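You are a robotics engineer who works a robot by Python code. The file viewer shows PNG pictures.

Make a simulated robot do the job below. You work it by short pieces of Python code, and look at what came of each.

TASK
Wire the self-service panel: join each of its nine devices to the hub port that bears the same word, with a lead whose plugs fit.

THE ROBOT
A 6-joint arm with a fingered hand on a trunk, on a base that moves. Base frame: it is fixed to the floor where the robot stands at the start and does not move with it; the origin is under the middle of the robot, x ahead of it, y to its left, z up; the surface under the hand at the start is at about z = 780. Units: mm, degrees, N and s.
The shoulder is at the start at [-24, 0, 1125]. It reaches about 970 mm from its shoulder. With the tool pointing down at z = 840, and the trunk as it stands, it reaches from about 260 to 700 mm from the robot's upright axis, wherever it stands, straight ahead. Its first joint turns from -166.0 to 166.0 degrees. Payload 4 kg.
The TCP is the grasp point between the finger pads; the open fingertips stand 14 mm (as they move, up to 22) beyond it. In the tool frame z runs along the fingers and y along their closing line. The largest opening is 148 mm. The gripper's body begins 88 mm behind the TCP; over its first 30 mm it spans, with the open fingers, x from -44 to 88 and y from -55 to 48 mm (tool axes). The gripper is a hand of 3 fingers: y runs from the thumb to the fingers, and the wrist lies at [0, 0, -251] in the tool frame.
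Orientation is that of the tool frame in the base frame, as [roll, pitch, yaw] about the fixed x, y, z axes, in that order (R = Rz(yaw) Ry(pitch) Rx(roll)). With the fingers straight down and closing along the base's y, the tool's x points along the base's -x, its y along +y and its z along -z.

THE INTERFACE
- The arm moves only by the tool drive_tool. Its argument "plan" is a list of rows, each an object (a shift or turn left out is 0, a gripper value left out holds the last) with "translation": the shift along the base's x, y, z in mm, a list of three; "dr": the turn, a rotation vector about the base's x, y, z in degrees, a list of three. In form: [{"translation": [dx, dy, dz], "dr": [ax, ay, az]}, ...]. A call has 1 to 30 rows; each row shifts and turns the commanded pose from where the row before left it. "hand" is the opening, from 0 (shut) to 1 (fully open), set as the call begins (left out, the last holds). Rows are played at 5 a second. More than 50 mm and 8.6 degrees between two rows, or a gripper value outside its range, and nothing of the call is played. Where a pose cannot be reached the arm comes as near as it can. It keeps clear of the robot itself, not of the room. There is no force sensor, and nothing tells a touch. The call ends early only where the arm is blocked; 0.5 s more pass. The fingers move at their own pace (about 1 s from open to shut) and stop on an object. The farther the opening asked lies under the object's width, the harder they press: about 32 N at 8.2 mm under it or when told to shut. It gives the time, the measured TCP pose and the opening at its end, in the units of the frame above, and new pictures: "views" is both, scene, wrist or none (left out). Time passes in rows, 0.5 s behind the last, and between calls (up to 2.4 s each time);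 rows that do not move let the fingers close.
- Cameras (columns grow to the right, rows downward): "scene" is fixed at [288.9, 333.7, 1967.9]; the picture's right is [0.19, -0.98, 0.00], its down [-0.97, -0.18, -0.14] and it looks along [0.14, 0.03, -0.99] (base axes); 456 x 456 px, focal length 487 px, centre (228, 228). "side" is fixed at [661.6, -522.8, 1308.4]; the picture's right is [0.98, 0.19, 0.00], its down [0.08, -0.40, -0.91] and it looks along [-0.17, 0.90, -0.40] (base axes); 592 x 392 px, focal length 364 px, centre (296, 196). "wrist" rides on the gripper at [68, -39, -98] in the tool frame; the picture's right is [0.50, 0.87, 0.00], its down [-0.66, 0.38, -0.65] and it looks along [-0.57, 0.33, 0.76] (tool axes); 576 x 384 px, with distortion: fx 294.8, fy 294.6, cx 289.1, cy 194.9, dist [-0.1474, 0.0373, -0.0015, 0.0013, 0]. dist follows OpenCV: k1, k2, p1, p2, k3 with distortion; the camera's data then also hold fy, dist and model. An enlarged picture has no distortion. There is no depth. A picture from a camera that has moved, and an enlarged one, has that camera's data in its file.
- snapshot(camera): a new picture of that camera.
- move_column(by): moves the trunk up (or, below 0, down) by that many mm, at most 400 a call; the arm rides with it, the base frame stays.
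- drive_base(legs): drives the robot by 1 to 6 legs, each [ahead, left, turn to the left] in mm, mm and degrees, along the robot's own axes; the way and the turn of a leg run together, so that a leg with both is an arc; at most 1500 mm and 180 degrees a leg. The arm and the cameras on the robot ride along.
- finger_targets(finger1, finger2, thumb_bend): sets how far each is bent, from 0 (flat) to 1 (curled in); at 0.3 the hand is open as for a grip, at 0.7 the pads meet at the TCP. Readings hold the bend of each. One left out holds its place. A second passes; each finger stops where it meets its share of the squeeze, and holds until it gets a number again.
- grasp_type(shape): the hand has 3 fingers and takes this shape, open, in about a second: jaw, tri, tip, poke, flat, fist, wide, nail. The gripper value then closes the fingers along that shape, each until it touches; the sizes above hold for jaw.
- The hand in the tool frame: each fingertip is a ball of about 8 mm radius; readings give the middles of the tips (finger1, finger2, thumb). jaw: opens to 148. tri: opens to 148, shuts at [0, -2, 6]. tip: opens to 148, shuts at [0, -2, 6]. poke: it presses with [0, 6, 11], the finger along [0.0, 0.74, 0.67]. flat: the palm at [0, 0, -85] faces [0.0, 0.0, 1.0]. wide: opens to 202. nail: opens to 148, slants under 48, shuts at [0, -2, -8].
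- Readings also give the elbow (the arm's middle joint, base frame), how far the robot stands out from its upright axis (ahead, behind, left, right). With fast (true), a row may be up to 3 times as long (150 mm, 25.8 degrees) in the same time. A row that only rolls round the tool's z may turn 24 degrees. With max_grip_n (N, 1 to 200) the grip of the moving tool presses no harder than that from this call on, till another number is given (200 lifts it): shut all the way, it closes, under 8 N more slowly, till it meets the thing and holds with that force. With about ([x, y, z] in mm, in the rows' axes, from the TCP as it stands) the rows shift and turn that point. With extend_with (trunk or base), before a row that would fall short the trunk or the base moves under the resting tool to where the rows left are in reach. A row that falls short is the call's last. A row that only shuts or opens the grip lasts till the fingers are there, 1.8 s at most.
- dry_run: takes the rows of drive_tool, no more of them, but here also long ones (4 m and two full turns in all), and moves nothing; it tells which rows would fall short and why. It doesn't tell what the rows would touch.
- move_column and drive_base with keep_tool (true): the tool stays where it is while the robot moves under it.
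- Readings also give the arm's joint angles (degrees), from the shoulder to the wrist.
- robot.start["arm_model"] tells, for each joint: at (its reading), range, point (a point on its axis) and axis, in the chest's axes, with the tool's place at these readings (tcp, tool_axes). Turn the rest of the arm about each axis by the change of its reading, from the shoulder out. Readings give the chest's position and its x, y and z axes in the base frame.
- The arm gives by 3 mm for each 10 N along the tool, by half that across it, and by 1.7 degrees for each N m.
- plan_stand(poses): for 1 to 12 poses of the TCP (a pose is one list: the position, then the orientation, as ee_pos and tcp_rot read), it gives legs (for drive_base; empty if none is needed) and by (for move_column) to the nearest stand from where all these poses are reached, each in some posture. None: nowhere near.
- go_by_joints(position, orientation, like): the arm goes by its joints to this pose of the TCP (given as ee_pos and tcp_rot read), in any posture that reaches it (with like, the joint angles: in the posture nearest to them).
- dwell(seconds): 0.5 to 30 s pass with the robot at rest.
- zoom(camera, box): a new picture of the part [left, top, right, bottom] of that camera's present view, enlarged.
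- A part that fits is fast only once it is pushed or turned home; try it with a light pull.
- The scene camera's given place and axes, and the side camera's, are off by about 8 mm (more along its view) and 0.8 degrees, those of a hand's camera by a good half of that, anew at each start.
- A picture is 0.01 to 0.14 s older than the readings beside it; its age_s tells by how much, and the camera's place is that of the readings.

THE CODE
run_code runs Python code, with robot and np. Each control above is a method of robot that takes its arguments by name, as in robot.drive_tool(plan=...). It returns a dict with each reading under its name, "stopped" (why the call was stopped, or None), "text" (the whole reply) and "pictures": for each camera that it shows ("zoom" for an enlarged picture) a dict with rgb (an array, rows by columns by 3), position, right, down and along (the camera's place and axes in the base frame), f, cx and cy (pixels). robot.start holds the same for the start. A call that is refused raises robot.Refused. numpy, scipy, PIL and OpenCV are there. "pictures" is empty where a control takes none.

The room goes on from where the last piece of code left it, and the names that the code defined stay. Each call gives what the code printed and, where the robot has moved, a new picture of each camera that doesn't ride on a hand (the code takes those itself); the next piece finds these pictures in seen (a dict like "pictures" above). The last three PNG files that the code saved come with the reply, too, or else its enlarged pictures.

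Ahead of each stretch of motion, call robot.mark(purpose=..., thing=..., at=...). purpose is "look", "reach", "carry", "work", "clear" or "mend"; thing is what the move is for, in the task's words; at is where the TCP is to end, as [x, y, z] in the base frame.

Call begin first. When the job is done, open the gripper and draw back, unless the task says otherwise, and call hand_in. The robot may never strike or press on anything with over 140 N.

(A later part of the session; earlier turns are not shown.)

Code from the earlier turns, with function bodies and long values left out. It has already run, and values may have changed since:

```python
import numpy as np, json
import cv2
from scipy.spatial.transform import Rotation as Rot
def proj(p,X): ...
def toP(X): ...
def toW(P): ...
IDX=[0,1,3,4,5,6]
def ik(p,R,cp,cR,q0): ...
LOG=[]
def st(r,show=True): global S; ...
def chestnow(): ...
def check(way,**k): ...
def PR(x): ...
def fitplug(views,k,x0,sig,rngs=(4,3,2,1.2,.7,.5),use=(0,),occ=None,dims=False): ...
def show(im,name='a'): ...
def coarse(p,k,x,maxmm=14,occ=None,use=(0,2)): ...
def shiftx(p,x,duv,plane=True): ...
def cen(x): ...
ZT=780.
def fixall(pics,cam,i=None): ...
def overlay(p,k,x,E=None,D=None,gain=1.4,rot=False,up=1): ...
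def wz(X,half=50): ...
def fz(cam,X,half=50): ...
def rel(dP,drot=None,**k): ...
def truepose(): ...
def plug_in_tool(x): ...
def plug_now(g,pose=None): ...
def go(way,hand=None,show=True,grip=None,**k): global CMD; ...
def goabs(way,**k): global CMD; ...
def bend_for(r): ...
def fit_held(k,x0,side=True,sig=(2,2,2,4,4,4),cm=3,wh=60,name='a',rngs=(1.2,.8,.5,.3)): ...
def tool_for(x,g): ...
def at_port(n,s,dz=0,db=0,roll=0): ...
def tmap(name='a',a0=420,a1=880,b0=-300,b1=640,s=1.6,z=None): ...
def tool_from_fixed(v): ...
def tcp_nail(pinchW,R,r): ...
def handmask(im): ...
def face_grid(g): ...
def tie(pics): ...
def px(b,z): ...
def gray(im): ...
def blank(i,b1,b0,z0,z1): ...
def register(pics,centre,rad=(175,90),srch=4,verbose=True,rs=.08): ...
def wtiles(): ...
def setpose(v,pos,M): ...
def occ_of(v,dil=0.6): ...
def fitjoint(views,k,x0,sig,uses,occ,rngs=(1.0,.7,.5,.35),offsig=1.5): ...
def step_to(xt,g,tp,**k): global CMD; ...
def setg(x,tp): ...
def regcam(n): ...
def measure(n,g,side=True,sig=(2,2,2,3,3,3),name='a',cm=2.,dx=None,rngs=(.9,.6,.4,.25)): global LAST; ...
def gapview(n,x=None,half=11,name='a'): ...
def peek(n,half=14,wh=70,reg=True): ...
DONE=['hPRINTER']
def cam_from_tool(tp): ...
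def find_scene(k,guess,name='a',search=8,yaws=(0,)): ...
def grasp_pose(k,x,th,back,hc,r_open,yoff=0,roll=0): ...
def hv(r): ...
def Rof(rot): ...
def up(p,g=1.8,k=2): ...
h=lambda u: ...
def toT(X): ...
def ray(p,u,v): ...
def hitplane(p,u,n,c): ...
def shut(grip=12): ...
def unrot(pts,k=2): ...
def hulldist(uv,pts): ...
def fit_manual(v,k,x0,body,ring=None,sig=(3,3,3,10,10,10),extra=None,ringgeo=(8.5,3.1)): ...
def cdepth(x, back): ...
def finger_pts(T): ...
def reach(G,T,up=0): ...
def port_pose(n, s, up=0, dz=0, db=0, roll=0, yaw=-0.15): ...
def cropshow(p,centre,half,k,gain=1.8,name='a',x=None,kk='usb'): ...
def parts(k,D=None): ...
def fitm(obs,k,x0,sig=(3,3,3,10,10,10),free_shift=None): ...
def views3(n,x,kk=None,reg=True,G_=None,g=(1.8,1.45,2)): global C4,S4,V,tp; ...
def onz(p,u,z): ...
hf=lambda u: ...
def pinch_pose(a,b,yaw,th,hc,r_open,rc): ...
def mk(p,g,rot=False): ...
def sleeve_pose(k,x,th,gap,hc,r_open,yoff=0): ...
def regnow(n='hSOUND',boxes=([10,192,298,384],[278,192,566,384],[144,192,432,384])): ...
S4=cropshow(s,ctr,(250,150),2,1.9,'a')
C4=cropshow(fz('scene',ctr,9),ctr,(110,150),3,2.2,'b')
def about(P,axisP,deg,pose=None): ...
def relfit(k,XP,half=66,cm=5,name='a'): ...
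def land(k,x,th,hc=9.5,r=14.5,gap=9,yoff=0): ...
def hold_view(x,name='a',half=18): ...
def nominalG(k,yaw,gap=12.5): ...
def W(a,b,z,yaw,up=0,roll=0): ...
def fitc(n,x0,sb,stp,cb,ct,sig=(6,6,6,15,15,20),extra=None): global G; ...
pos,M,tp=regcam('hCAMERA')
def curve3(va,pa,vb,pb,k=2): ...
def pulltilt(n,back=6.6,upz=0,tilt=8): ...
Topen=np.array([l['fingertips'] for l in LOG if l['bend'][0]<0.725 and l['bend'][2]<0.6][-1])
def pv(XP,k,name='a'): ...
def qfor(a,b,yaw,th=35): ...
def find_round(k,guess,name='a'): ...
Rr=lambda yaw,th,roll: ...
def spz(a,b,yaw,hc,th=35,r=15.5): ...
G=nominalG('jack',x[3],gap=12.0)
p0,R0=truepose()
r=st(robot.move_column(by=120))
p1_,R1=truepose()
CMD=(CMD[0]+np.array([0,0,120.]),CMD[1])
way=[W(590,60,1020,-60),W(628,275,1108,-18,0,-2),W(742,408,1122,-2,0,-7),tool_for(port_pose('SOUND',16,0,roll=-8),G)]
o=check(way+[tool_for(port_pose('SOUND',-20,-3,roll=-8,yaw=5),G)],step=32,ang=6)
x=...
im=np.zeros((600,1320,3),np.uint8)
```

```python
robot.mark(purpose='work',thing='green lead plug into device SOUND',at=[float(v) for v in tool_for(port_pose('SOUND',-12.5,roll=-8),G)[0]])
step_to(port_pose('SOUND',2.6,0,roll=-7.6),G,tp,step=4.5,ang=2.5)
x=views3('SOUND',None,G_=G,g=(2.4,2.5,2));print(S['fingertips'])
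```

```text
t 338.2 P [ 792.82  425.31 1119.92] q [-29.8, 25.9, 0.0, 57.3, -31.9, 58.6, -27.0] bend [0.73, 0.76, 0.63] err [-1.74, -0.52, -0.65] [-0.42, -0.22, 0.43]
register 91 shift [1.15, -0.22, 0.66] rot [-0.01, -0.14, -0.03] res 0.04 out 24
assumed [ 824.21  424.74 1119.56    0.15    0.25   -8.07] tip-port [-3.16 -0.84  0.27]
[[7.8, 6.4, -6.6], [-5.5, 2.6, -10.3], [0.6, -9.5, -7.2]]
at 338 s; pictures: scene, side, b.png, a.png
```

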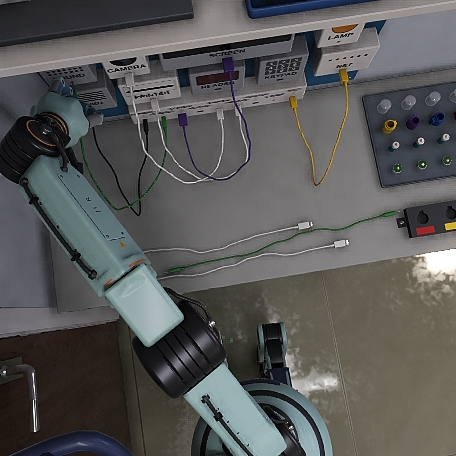

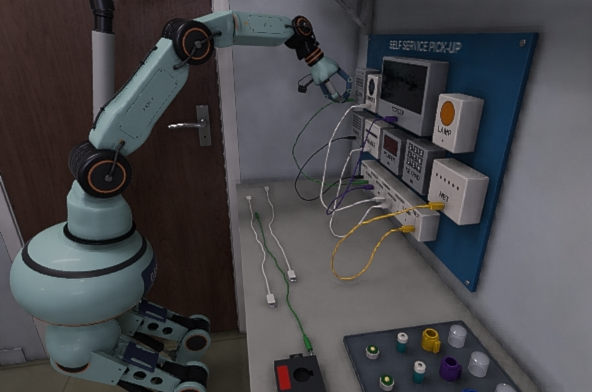

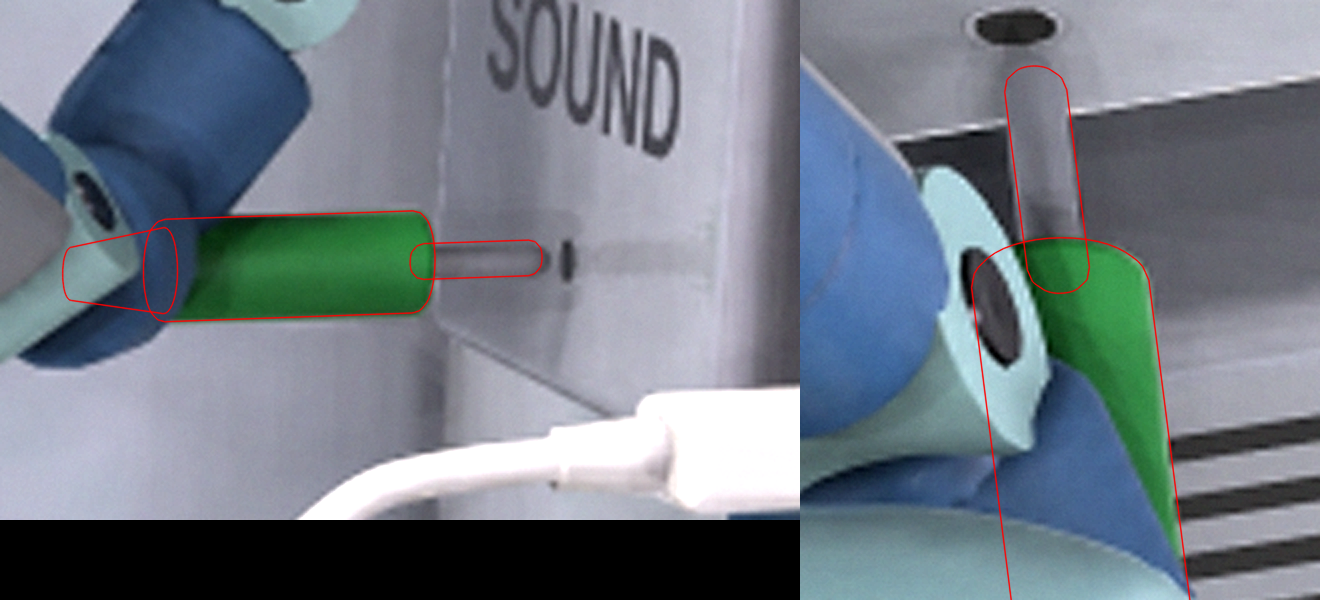

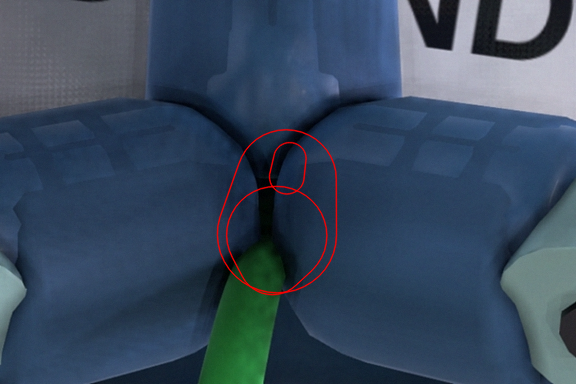

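```python
CMD=tp
go([(CMD[0]+toW([1.8,0.6,-0.25]),CMD[1]),(CMD[0]+toW([7.0,0.6,-0.45]),CMD[1])],step=2.5)
x=views3('SOUND',None,G_=G,g=(2.4,2.5,2));print(S['fingertips'])
```

```text
t 339.4 P [ 798.56  426.76 1120.62] q [-29.5, 27.2, 0.0, 55.0, -31.4, 59.3, -27.8] bend [0.73, 0.76, 0.63] err [-2.43, 1.39, 0.42] [-0.01, 0.08, 0.05]
register 91 shift [1.46, -1.32, -0.16] rot [-0.02, -0.06, 0.03] res 0.04 out 24
assumed [ 830.25  425.29 1119.41    0.14    0.2    -8.06] tip-port [ 2.88 -0.3   0.11]
[[7.8, 6.4, -6.6], [-5.5, 2.6, -10.3], [0.6, -9.5, -7.2]]
at 339 s; pictures: scene, side, b.png, a.png
```

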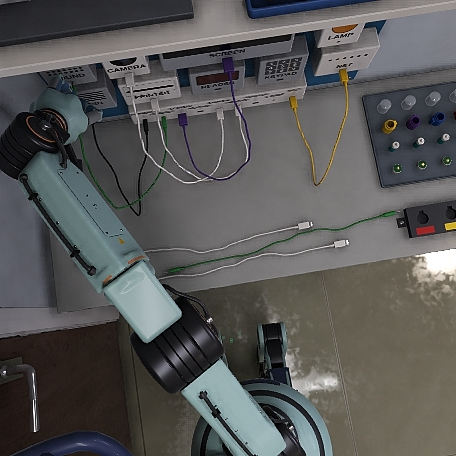

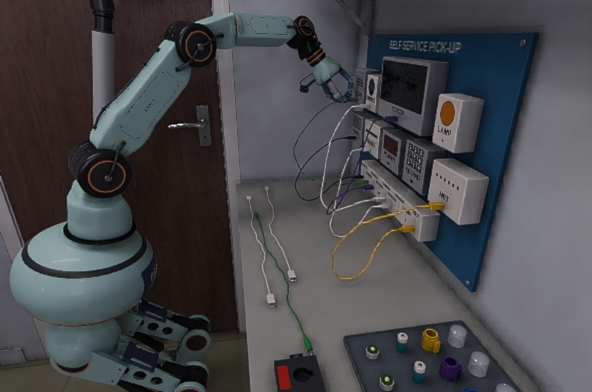

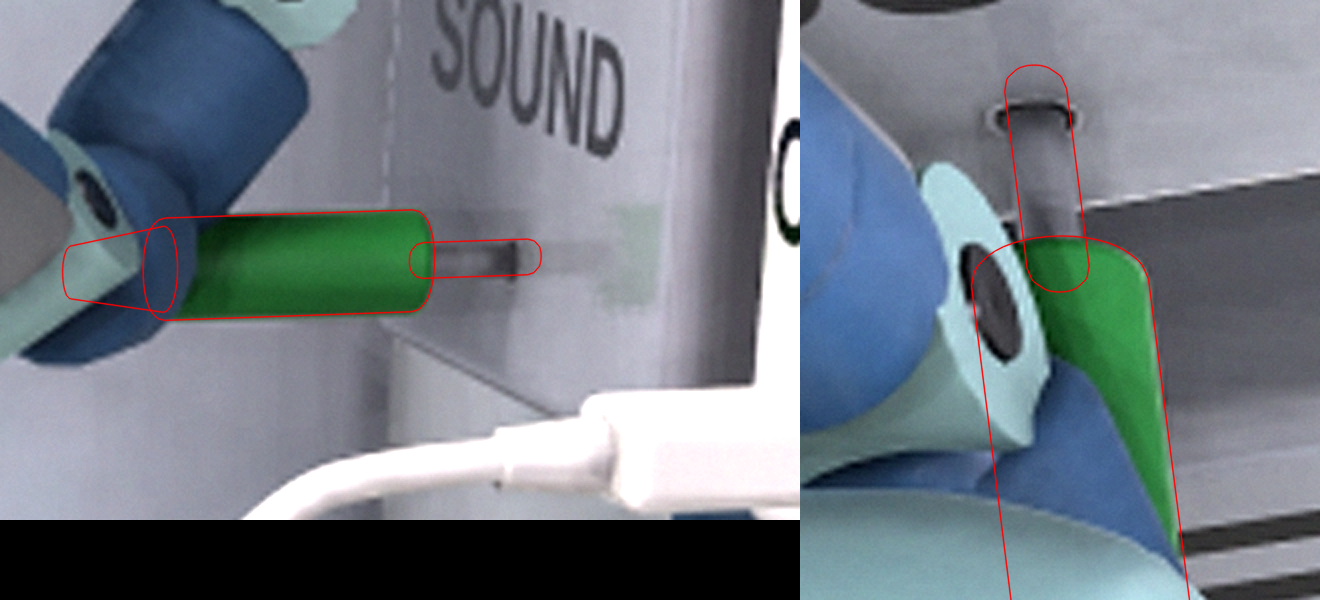

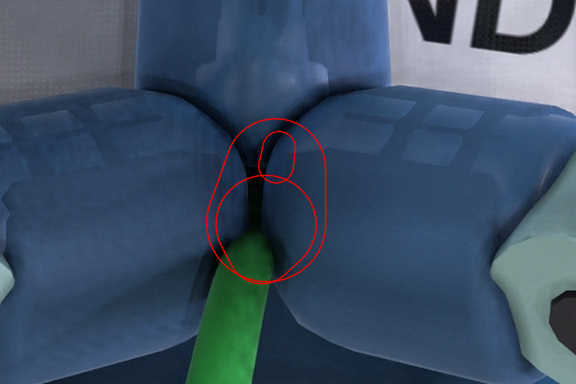

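```python
rel([14.0,-0.1,-1.3],step=3.5)
x=views3('SOUND',port_pose('SOUND',-12.5),g=(2.4,2.5,2))
print(toP(tp[0]),toP(tp[0]-CMD[0]),plug_now(G,tp),S['fingertips'])
```

```text
t 340.9 P [ 811.95  426.55 1120.54] q [-28.8, 30.0, 0.0, 50.0, -30.3, 60.9, -29.8] bend [0.73, 0.76, 0.63] err [-3.04, 1.28, 1.64] [-0.1, 0.07, -0.06]
register 89 shift [0.76, -0.92, -0.02] rot [-0.03, 0.02, 0.09] res 0.035 out 26
assumed [ 839.88  425.65 1119.34   -0.15    0.      0.  ] tip-port [12.5 -0.   0. ]
[ 812.73  425.68 1120.58] [-2.26  0.4   1.68] [ 842.95  425.61 1119.46    0.1     0.21   -8.08] [[8.6, 4.5, -6.8], [-5.5, 3.1, -10.3], [0.6, -9.5, -7.2]]
at 341 s; pictures: scene, side, b.png, a.png
```

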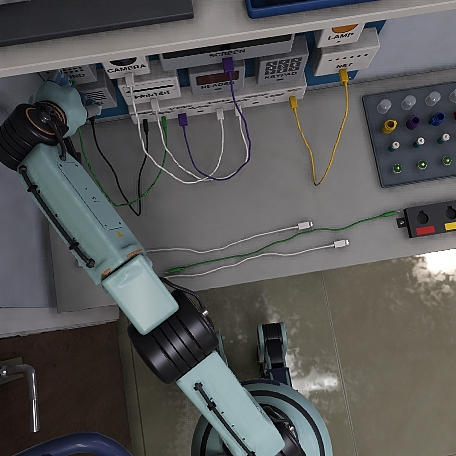

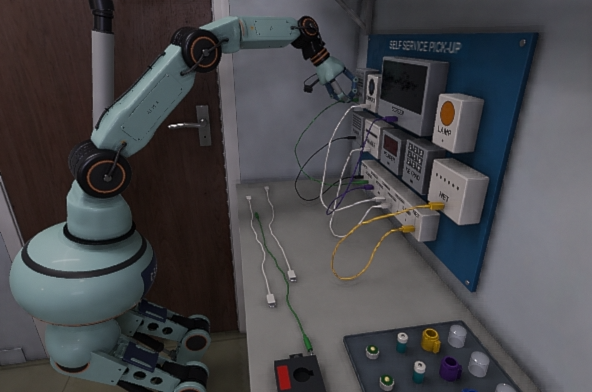

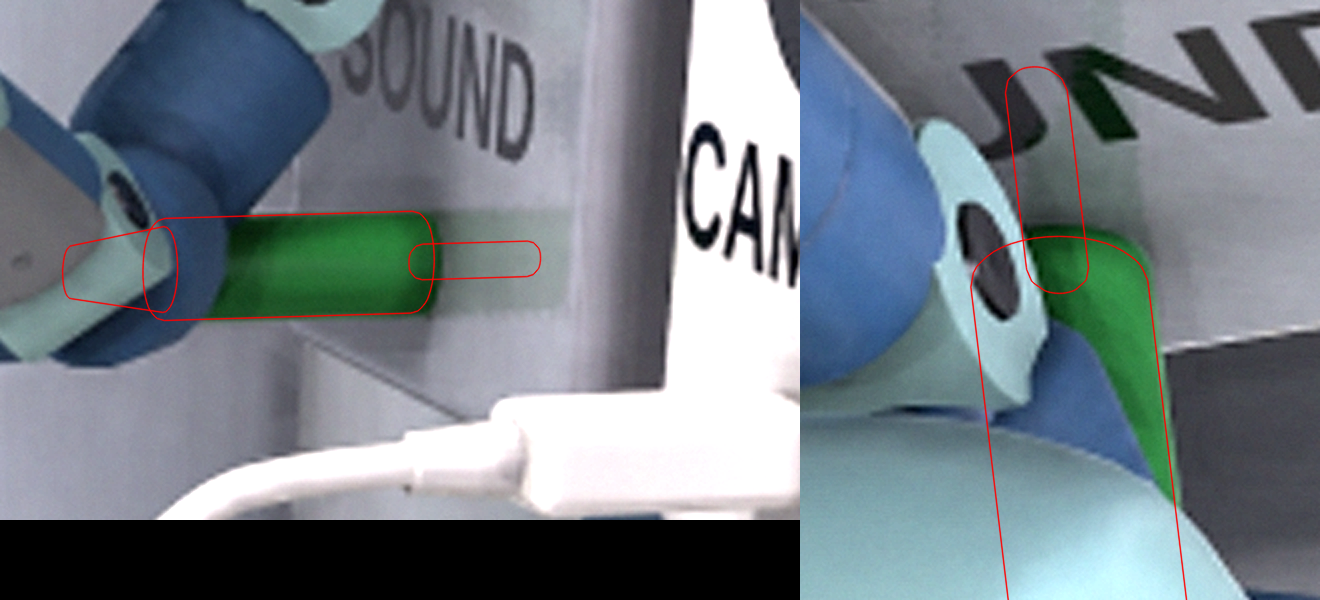

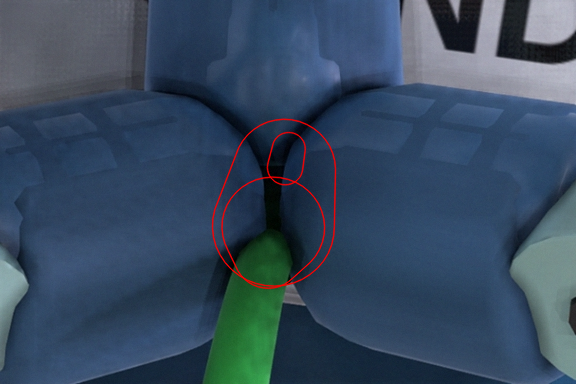

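```python
t_=pulltilt('SOUND',4.8,1.4,tilt=8)
print(toP(t_[0]),S['fingertips'])
tmap('a',420,700,-300,640,1.7)
print(S['robot x, y, heading'],S['stands out'],S['trunk travel left (down, up)'])
```

```text
register 71 shift [1.23, -1.41, 0.86] rot [-0.05, -0.02, -0.03] res 0.039 out 18
tcp-cmd [ 1.55 -0.03 -0.24]
[ 811.95  425.25 1121.1 ] [[8.6, 4.5, -6.8], [-5.5, 3.1, -10.3], [0.6, -9.5, -7.2]]
[71.9, 217.8, 20.7] [685.0, 314.0, 356.0, 260.0] [-166.0, 151.0]
at 342 s; pictures: scene, side, b.png, a.png
```

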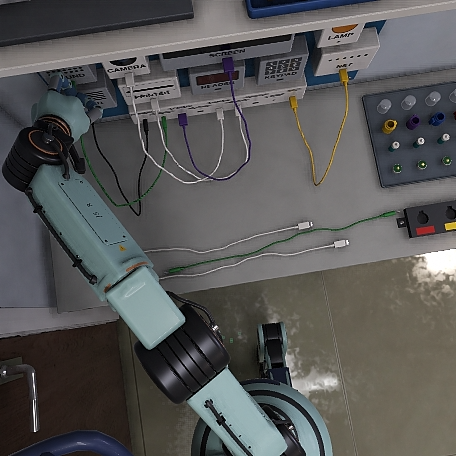

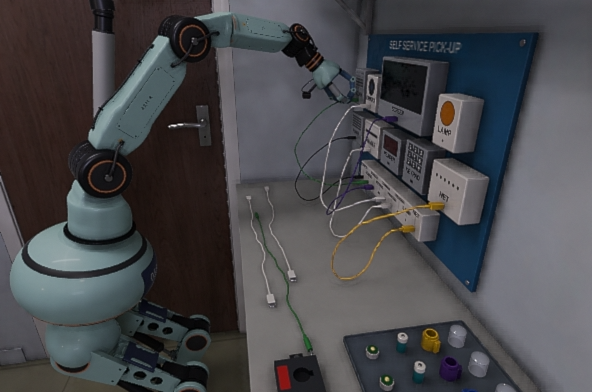

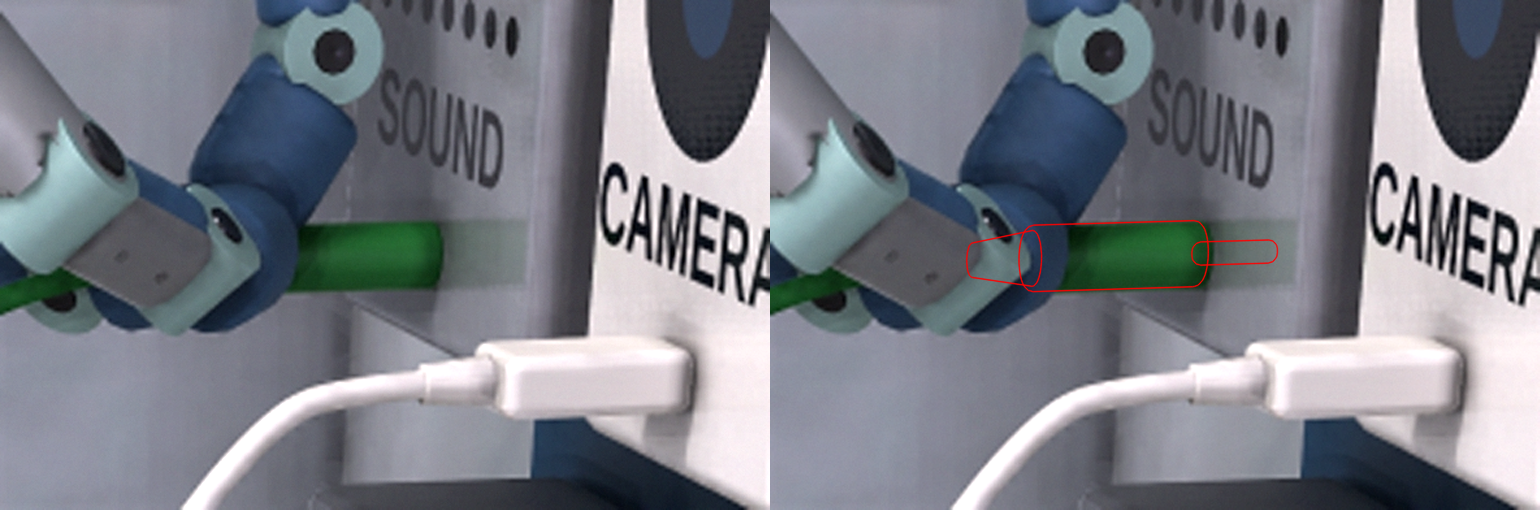

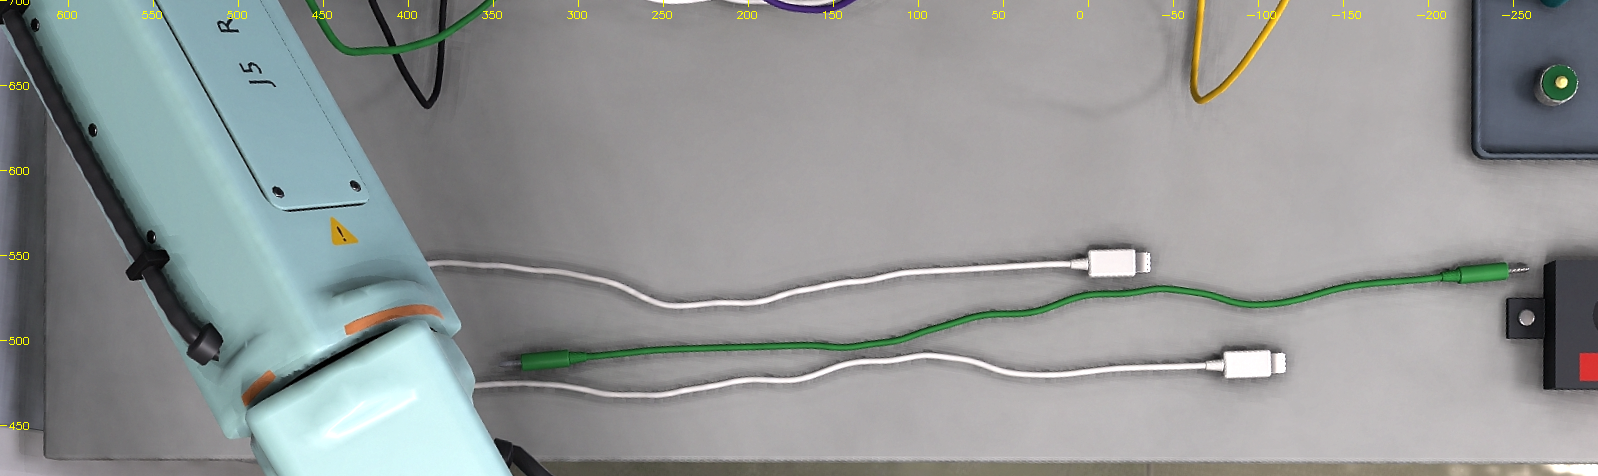

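```python
CMD=t_;DONE.append('SOUND')
low=[l for l in LOG if abs(l['chest position'][2]-896.3)<1][-1]
S_keep=S;S={**S,**low};cpl,cRl=chestnow();S=S_keep
def qat(p,R,db,yawpos):
    q=np.array([-10,10,0,100,45,40,-145.]) if yawpos==1 else (np.array([10,10,0,100,-40,40,30.]) if yawpos==-1 else np.array([0,15,0,80,0,40,-45.]))
    q,e=ik(p,R,cpl+toW([0,db,0]),cRl,q);return [int(v) for v in np.round(q[IDX])],round(float(e),1)
for db in(-260,-330,-400):
    print('base b',178+db)
    for nm,a,b,y in(('8L',510,300,120),('8L',510,300,130),('7L',560,452,110),('9L',471,436,90),('7R',567,10,-76),('8R',537,-206,-85),('9R',500,-65,-120)):
        print('  ',nm,y,qat(*pinch_pose(a,b,y,35,9.5,14.5,14.5),db,1 if y>0 else -1))
    for n in('hREADER','READER','hLAMP','LAMP','hKEYPAD','KEYPAD'):
        print('  ',n,qat(*tool_for(port_pose(n,-18),G),db,0))
sc=fixall([robot.snapshot(camera='scene')['pictures']['scene']],'scene')[0]
print([toP(onz(sc,u,z)) for u,z in(((272,323),150),((272,323),0),((455,300),0),((455,440),0))])
show(up(robot.zoom(camera='scene',box=[180,230,456,456])['pictures']['zoom'],1.6,2),'a')
show(up(robot.zoom(camera='side',box=[0,200,330,392])['pictures']['zoom'],2.0,2),'b')
```

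```text
base b -82
   8L 120 ([-32, 21, 98, 35, 55, -170], 0.0)
   8L 130 ([-33, 24, 91, 30, 62, -172], 10.8)
   7L 110 ([-42, 37, 69, 29, 54, -145], 0.0)
   9L 90 ([-51, 22, 100, 30, 26, -127], 0.0)
   7R -76 ([-30, 13, 110, -46, 65, 74], 0.0)
   8R -85 ([-1, 4, 123, -50, 49, 62], 0.0)
   9R -120 ([-17, 12, 111, -28, 74, 93], 0.0)
   hREADER ([-16, 18, 82, -22, 32, -33], 0.0)
   READER ([-26, 21, 60, -24, 53, -29], 0.0)
   hLAMP ([-11, 16, 85, -15, 29, -41], 0.0)
   LAMP ([2, 15, 48, 2, 67, -63], 0.0)
   hKEYPAD ([-29, 26, 69, -33, 42, -16], 0.0)
   KEYPAD ([-11, 13, 72, -11, 45, -47], 0.0)
base b -152
   8L 120 ([-39, 27, 88, 33, 54, -162], 0.0)
   8L 130 ([-39, 30, 82, 30, 62, -168], 0.0)
   7L 110 ([-47, 47, 51, 25, 59, -136], 0.0)
   9L 90 ([-55, 30, 87, 21, 29, -114], 0.0)
   7R -76 ([-37, 19, 103, -43, 71, 77], 0.0)
   8R -85 ([-11, 5, 121, -48, 55, 69], 0.0)
   9R -120 ([-26, 15, 106, -25, 79, 99], 0.0)
   hREADER ([-23, 22, 77, -29, 37, -22], 0.0)
   READER ([-33, 28, 49, -28, 60, -24], 0.0)
   hLAMP ([-19, 18, 81, -25, 33, -28], 0.0)
   LAMP ([-8, 15, 47, -6, 67, -54], 0.0)
   hKEYPAD ([-35, 34, 57, -35, 49, -13], 0.0)
   KEYPAD ([-19, 16, 67, -19, 48, -36], 0.0)
base b -222
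   8L 120 ([-44, 34, 76, 30, 56, -154], 0.0)
   8L 130 ([-44, 37, 69, 29, 64, -160], 0.0)
   7L 110 ([-51, 67, 12, 21, 74, -124], 6.7)
   9L 90 ([-59, 40, 70, 13, 34, -104], 0.0)
   7R -76 ([-44, 25, 93, -40, 77, 78], 0.0)
   8R -85 ([-21, 8, 118, -45, 62, 75], 0.0)
   9R -120 ([-33, 20, 99, -22, 83, 104], 0.0)
   hREADER ([-30, 27, 68, -33, 43, -16], 0.0)
   READER ([-39, 42, 24, -30, 72, -25], 0.0)
   hLAMP ([-26, 23, 75, -31, 39, -19], 0.0)
   LAMP ([-17, 19, 41, -13, 70, -46], 0.0)
   hKEYPAD ([-40, 45, 37, -35, 59, -14], 0.0)
   KEYPAD ([-27, 21, 60, -25, 53, -29], 0.0)
[array([291.51, -53.4 , 150.  ]), array([280.03, -62.39,   0.  ]), array([ -12.12, -746.51,    0.  ]), array([-454.48, -444.75,    0.  ])]
at 342 s; pictures: a.png, b.png
```

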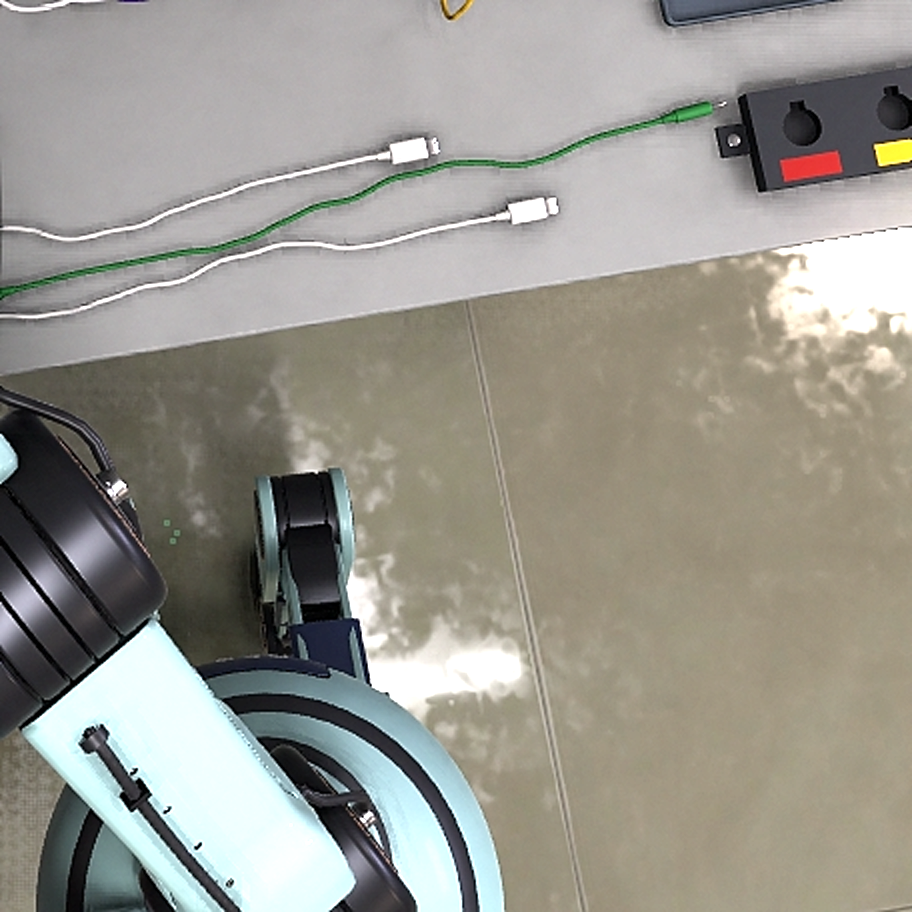

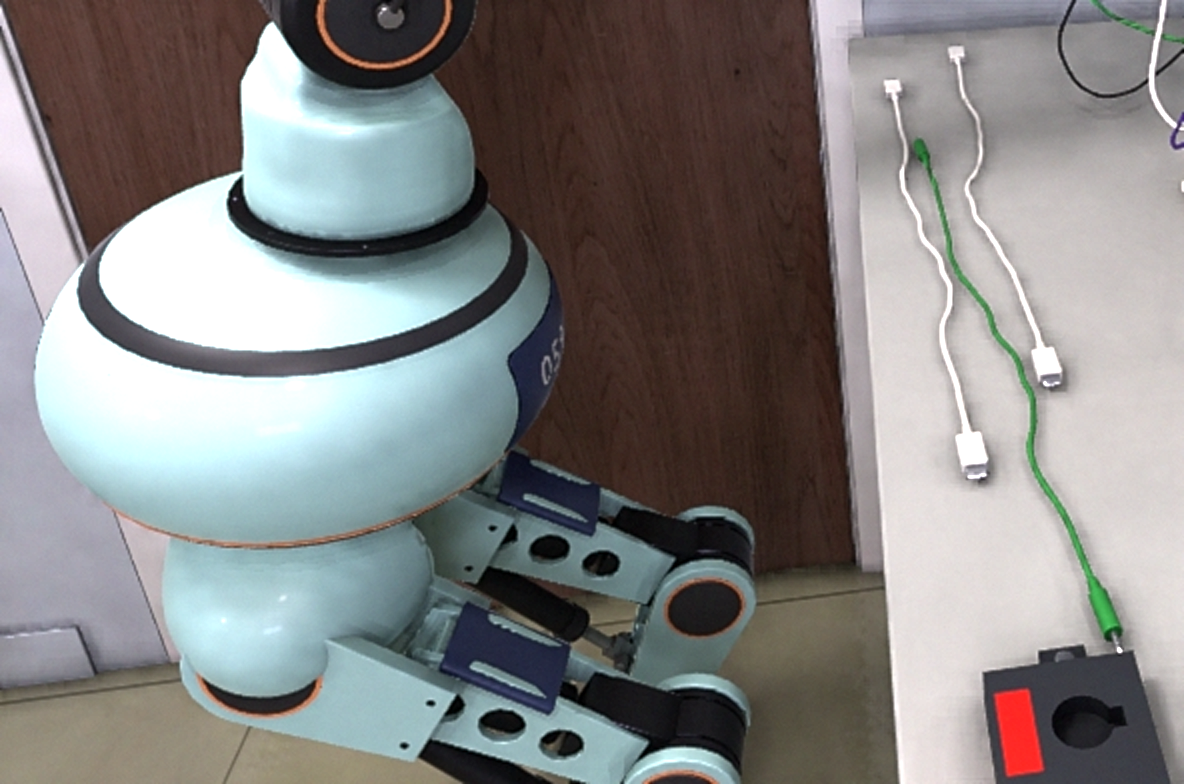

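```python
XP,im=find_scene('usb',(545.5,-28,-88),name='a',search=4)
p1=(CMD[0]+toW([-24,1,15]),CMD[1])
robot.mark(purpose='clear',thing='green lead plug in device SOUND',at=[float(v) for v in p1[0]])
go([p1],hand=hv(17.5),step=14)
KK='usb'
pre=pinch_pose(XP[0],XP[1]+20,XP[3],35,27,17.5,17.5)
robot.mark(purpose='reach',thing='white lead for READER, first plug',at=[float(v) for v in pre[0]])
go([(toW([690,420,1135]),Rr(-8,42,-4)),(toW([590,385,1100]),Rr(-40,36,0))],step=42,ang=7.5)
p0,R0=truepose();h0=np.array(S['robot x, y, heading']);off=(p0-CMD[0])
r=st(robot.drive_base(legs=[[0,-330,0]]));h1=np.array(S['robot x, y, heading']);print(h0,h1,toP(np.r_[h1[:2],0]))
def carry_base(h0,h1):
    global CMD
    Q=Rot.from_euler('z',h1[2]-h0[2],degrees=True).as_matrix();CMD=(np.r_[h1[:2],0]+Q@(CMD[0]-np.r_[h0[:2],0]),Q@CMD[1])
carry_base(h0,h1)
if not r['stopped']:
    r=st(robot.move_column(by=-120));CMD=(CMD[0]+np.array([0,0,-120.]),CMD[1])
p,R=truepose();print(toP(p),toP(p-CMD[0]),np.degrees(Rot.from_matrix(R@CMD[1].T).as_rotvec()),S['chest position'],S['trunk travel left (down, up)'])
s=gapview('SOUND',name='b')
```

```text
scene [545.32 -26.81 783.77 -88.99  -0.    -0.  ] 0.46
t 342.9 P [ 785.78  427.9  1137.32] q [-31.5, 20.4, 0.0, 67.8, -41.7, 49.9, -16.8] bend [0.7, 0.7, 0.58] err [-2.18, 1.65, 1.22] [0.09, -0.04, 0.1]
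t 344.9 P [ 585.95  387.01 1099.21] q [-44.4, 6.3, 0.0, 92.4, -45.5, 74.4, 36.9] bend [0.7, 0.7, 0.58] err [-4.05, 2.01, -0.79] [0.14, 0.01, 0.01]
t 348.2 P [ 589.08   55.92 1101.5 ] rot [160.0, 30.4, 125.1] q [-44.2, 6.4, 0.0, 92.3, -45.4, 74.3, 36.6] bend [0.7, 0.7, 0.58] stopped None
[ 71.8 217.8  20.7] [188.4 -87.9  20.6] [ 145.06 -148.92    0.  ]
t 350.2 P [588.89  56.84 981.7 ] rot [159.9, 30.6, 125.2] q [-48.0, 2.4, 0.0, 94.3, -47.6, 77.2, 39.4] bend [0.7, 0.7, 0.58] stopped None
[587.15  56.32 981.04] [-4.   -0.72  1.04] [0.09 0.1  0.05] [142.0, -101.8, 895.0] [-46.0, 271.0]
at 350 s; pictures: scene, side, a.png, b.png
```

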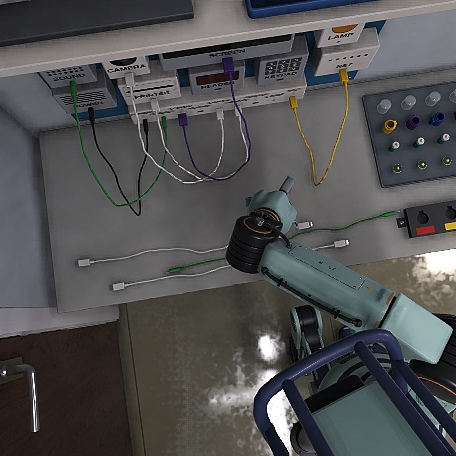

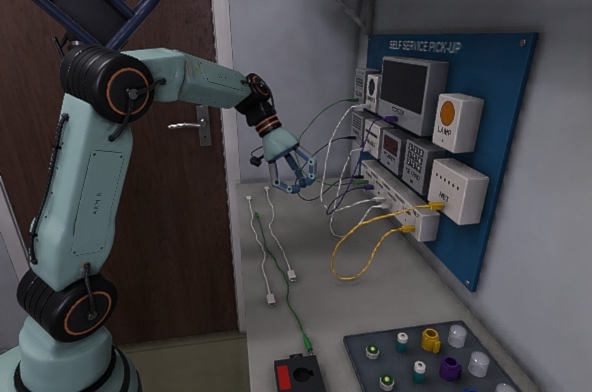

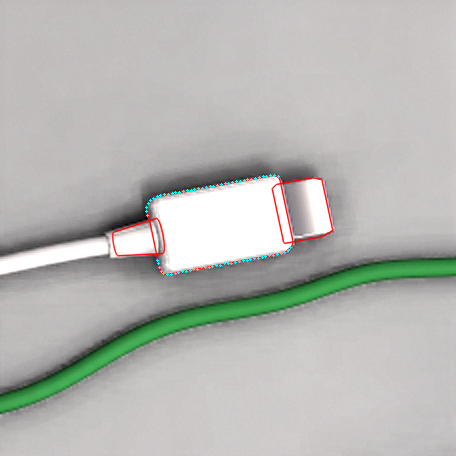

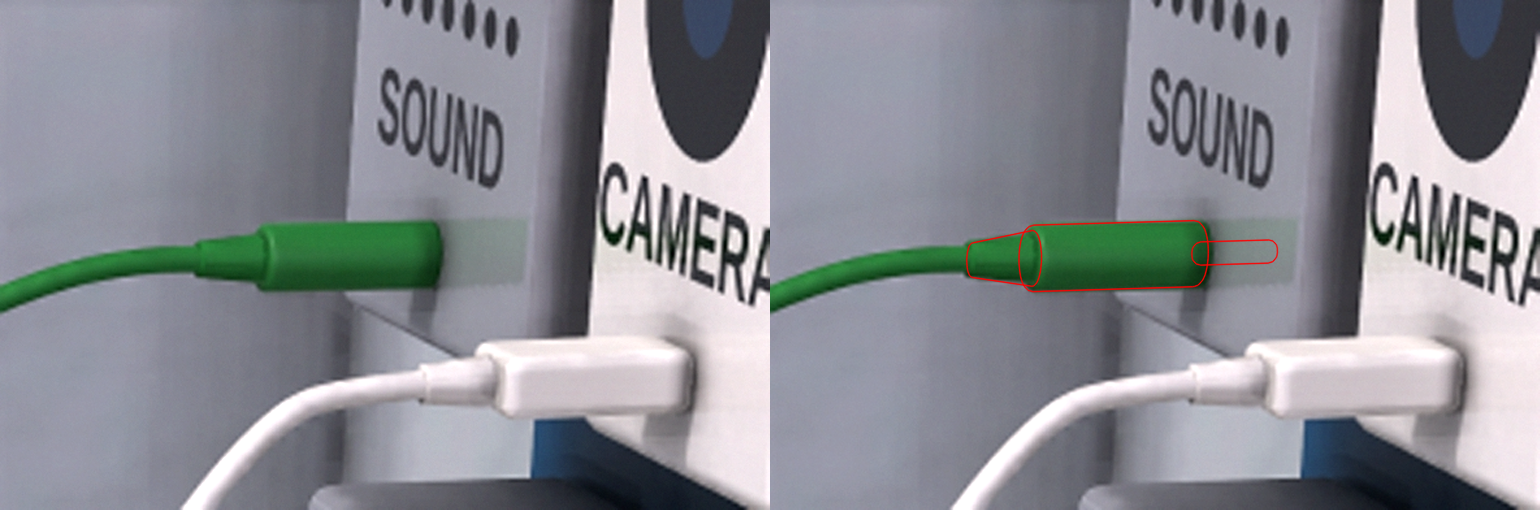

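```python
CMD=(CMD[0]+toW([-2.5,-1.3,0.8]),CMD[1])
way=[(toW([556,5,880]),Rr(-76,35,0)),pre]
o=check(way,step=42,ang=7.5);np.set_printoptions(precision=1);print(o[::2]);np.set_printoptions(precision=2)
if o[:,6].max()<1 and abs(o[:,2:6]).max()<170:
    go(way,step=42,ang=7.5)
    pos,M=cam_from_tool(CMD);vv=setpose(wz(cen(XP),90),pos,M);oc=occ_of(vv,.4)
    duv,sc=coarse(vv,'usb',XP,6,use=(0,2),occ=oc);x2=shiftx(vv,XP,duv,plane=False)
    x,EE,D=fitplug([vv],'usb',x2,(2,2,1.2,2,1,1),rngs=(1,.7,.5,.3),occ=[oc]);print(x,x-XP)
    show(overlay(vv,'usb',x,EE[0][0],rot=True,gain=1.3),'a')
    t,R=PR(XP);v=fz('side',t-20*R[:,0],26);im=np.clip(v['rgb']*1.5,0,255).astype(np.uint8).copy()
    for q in np.array(S['fingertips']):
        P_=CMD[0]+CMD[1]@q;u=proj(v,P_);cv2.circle(im,(int(u[0]),int(u[1])),int(8*v['f']/np.linalg.norm(P_-v['position'])),(0,255,0),1)
    show(im,'b');print(S['fingertips'])
```

```text
[[ -47.6    3.    94.2  -47.1   79.    42.7    0.   584.6   50.8  975.7  478.8  153.  1179. ]
 [ -45.5    5.9   95.4  -44.6   82.4   55.5    0.   570.7   31.3  941.7  494.3  155.3 1146.1]
 [ -41.8    9.6   97.9  -40.9   82.4   68.1    0.   558.4    9.8  891.8  515.9  147.7 1097.2]
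 [ -37.    14.8  101.4  -37.5   78.2   80.3    0.   547.6  -13.6  822.   538.4  130.1 1027.6]]
t 352.2 P [544.96 -17.73 804.15] q [-36.0, 16.4, 0.0, 102.1, -37.1, 76.8, 82.8] bend [0.7, 0.7, 0.58] err [-0.56, 0.84, -0.58] [-0.03, 0.1, 0.24]
[545.94 -25.77 783.28 -89.23  -0.28   0.04] [ 0.62  1.04 -0.48 -0.24 -0.28  0.04]
[[15.6, 9.2, -9.4], [-14.6, 9.2, -7.6], [-0.4, -18.0, -8.2]]
at 352 s; pictures: scene, side, a.png, b.png
```

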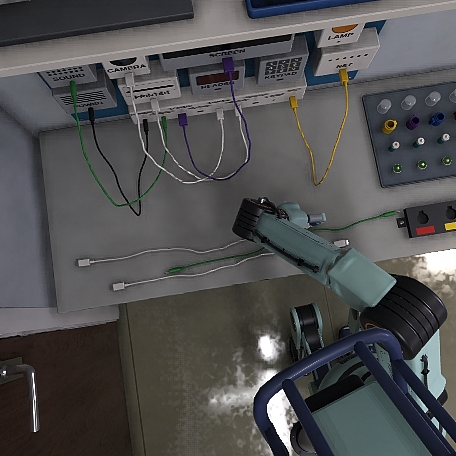

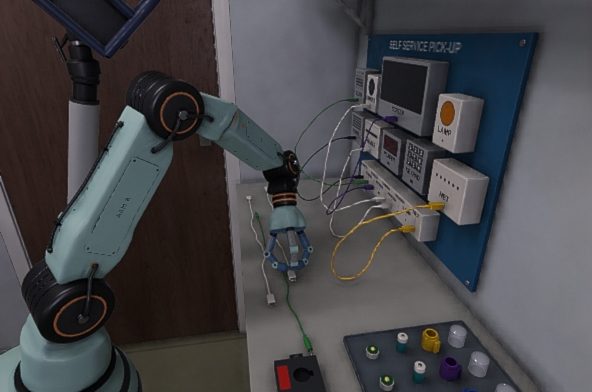

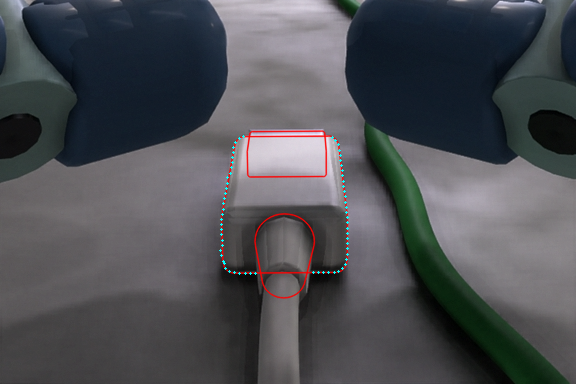

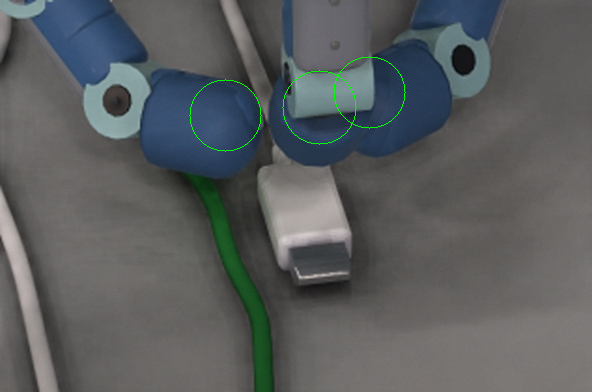

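```python
robot.mark(purpose='work',thing='white lead for READER: shift its plug clear of the green cable',at=[float(v) for v in pinch_pose(x[0]+31,x[1]+21,-86,35,13.9,17.5,17.5)[0]])
sp=lambda a,b,yaw,hc,r=17.5: pinch_pose(a,b,yaw,35,hc,r,r)
go([sp(x[0]-.3,x[1]+21,-89,14.6),sp(x[0]+4,x[1]+21.3,-89,13.9),sp(x[0]+31,x[1]+24,-85,13.9)],step=6,ang=3)
XQ=np.array([x[0]+30,x[1]+3,ZT+4.5,-80,0,0]);t,R=PR(XQ)
v=fz('side',t-20*R[:,0],26);c=fz('scene',t-20*R[:,0],26);pos,M=cam_from_tool(CMD);vv=setpose(wz(cen(XQ),90),pos,M)
im=np.zeros((456,576+592+456,3),np.uint8);im[:384,:576]=up(vv,1.4,1)[::-1,::-1];im[:392,576:1168]=overlay(v,'usb',XQ,gain=1.5);im[:,1168:]=overlay(c,'usb',XQ,gain=1.4);show(im,'a')
```

```text
t 354.3 P [577.74 -13.5  792.14] q [-34.8, 20.1, 0.0, 97.9, -39.2, 75.1, 78.9] bend [0.7, 0.7, 0.58] err [-0.23, -0.02, 0.51] [-0.01, -0.07, 0.03]
at 354 s; pictures: scene, side, a.png
```

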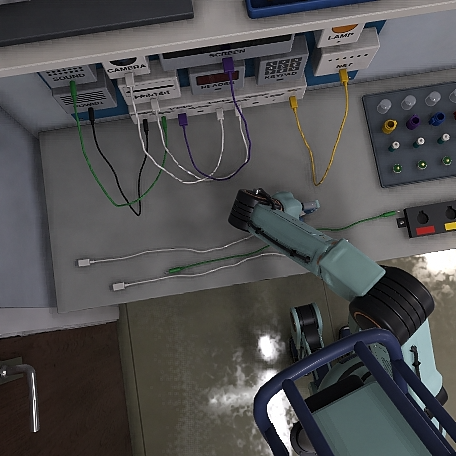

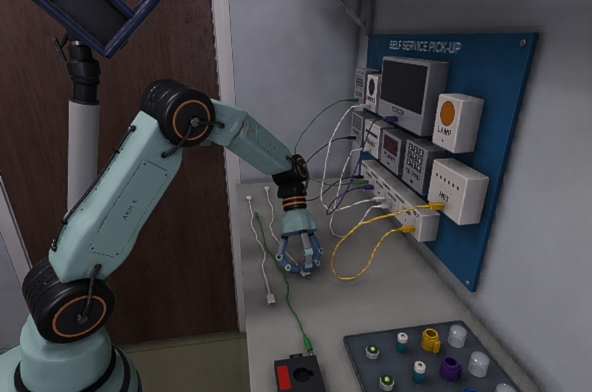

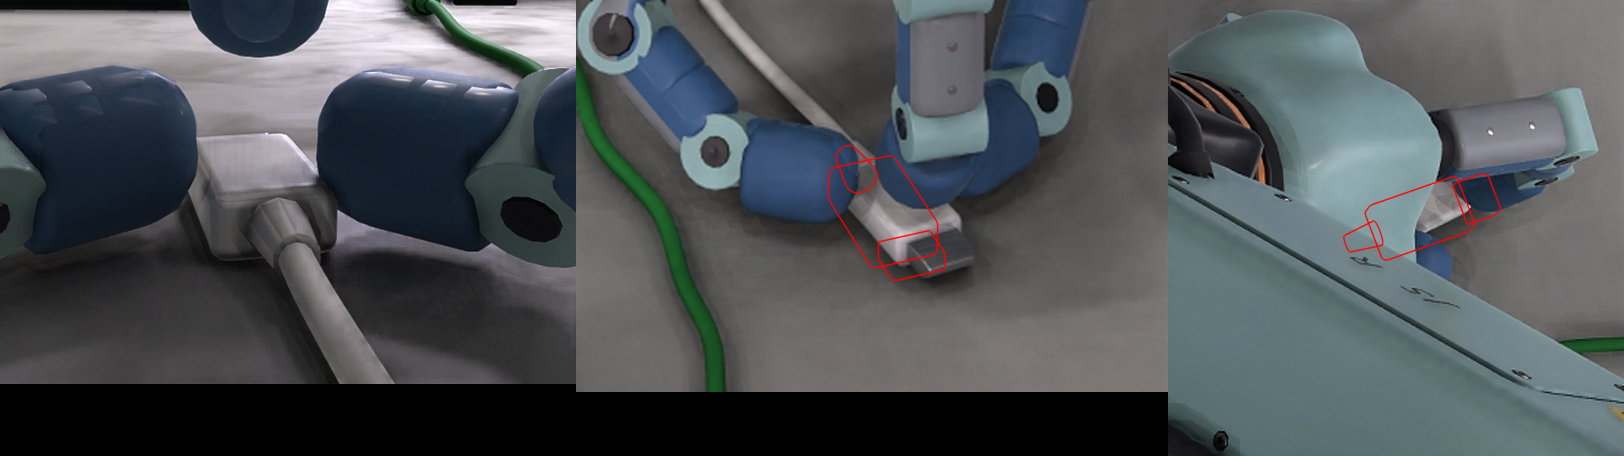

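```python
xs=np.array([583,-23,ZT+4.5,-68,0,0.]);oc=occ_of(vv,.4)
duv,sc=coarse(vv,'usb',xs,6,use=(0,2),occ=oc);xs=shiftx(vv,xs,duv,plane=True)
v2=fz('side',cen(xs),16)
xs,EE,D=fitplug([vv,v2],'usb',xs,(3,3,.5,5,.01,.01),rngs=(2,1.5,1,.7,.5),use=(0,1,2),occ=[oc,occ_of(v2)]);print(xs)
im=np.zeros((392,576+592,3),np.uint8);im[:384,:576]=overlay(vv,'usb',xs,EE[0][0],rot=True,gain=1.3);im[:,576:]=overlay(v2,'usb',xs,EE[1][0],gain=1.6);show(im,'a')
for r_ in(14.5,):
    p,R=sleeve_pose('usb',xs,35,11,9.3,r_);print([(np.round(toP(p+R@q),1).tolist()) for q,r in finger_pts(Topen)])
```

```text
[581.85 -22.06 783.26 -73.29  -0.    -0.  ]
[[583.3, 18.6, 788.4], [598.6, 36.9, 787.1], [608.7, 64.9, 803.4], [576.1, -2.2, 800.2], [580.2, -16.5, 819.0], [580.5, -17.7, 853.1], [557.9, 11.2, 789.5], [535.3, 18.2, 787.4], [511.5, 35.7, 803.4]]
at 354 s; pictures: a.png
```

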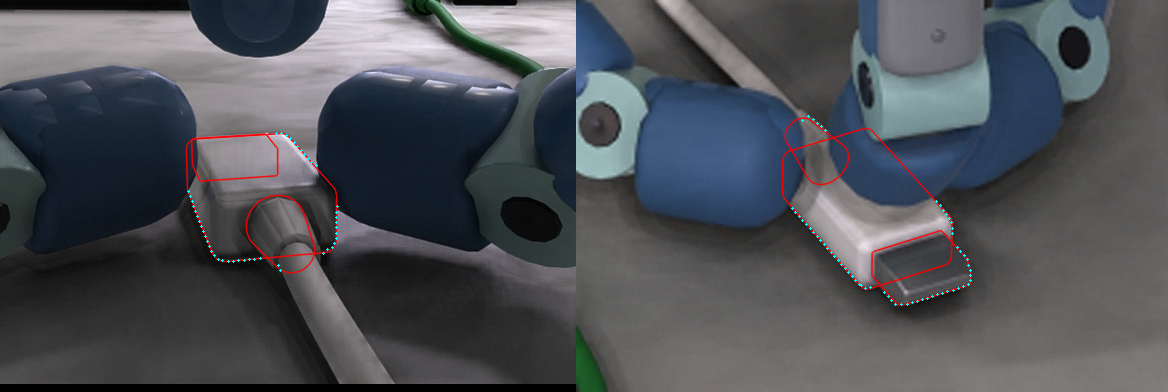

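```python
XP=xs.copy();XP[2]=ZT+4.5
pg,Rg=sleeve_pose('usb',XP,34.5,9.5,9.3,14.5)
robot.mark(purpose='reach',thing='white lead for READER, first plug',at=[float(v) for v in pg])
go([sleeve_pose('usb',XP,35,2,18,17.5,yoff=-5),sleeve_pose('usb',XP,34.5,17,19,17.5,yoff=-1)],step=7,ang=3.5)
x=relfit('usb',XP)
```

```text
t 356.0 P [571.93   9.87 796.53] q [-38.6, 17.7, 0.0, 101.8, -42.8, 71.4, 75.1] bend [0.7, 0.7, 0.58] err [-0.36, 0.81, -0.1] [0.15, -0.3, 0.17]
plug in the command frame [582.1  -21.16 784.29 -73.37  -0.17   0.04] minus scene [ 0.25  0.91  0.52 -0.08] 51
at 356 s; pictures: scene, side, a.png
```

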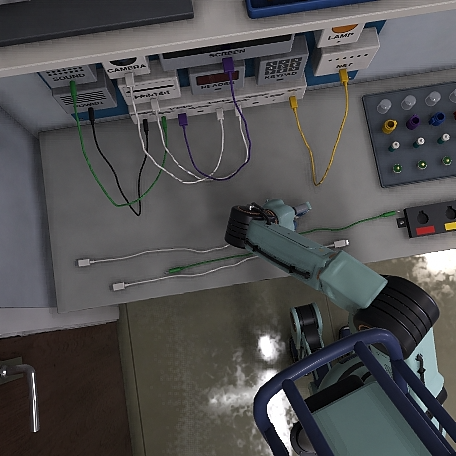

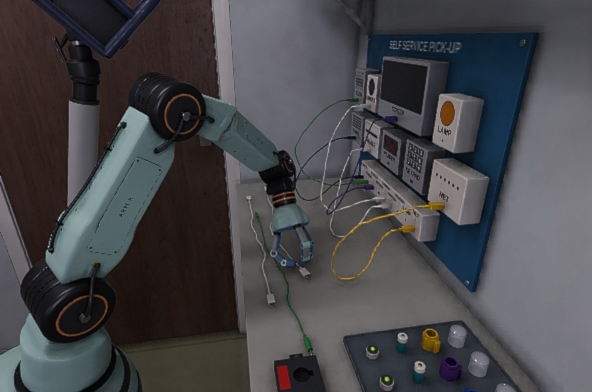

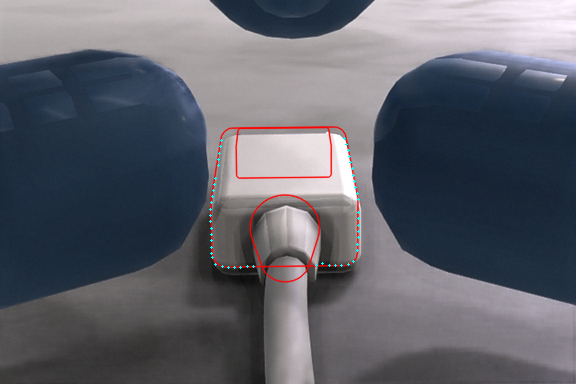

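```python
x[2]=ZT+4.5-0.2
go(land('usb',x,34.5,hc=9.1,gap=9.5,yoff=0),hand=hv(14.5),step=4,ang=3.5)
print(S['fingertips'])
shut(12)
pv(XP,'usb')
```

```text
t 357.2 P [573.73   5.54 785.67] q [-37.8, 18.3, 0.0, 102.6, -43.4, 69.6, 74.8] bend [0.72, 0.72, 0.6] err [-0.84, 1.5, -0.06] [0.18, 0.04, -0.07]
[[13.2, 6.9, -9.0], [-12.1, 6.5, -7.9], [-0.1, -13.9, -7.7]]
t 358.1 tips [[8.2, 6.3, -8.1], [-6.3, 4.4, -10.0], [0.7, -10.0, -7.8]] [0.73, 0.75, 0.62] None
f2-f1 14.7 f2-th 16.2 f1-th 17.9 [-1.01  1.5  -0.8 ]
at 358 s; pictures: scene, side, a.png
```

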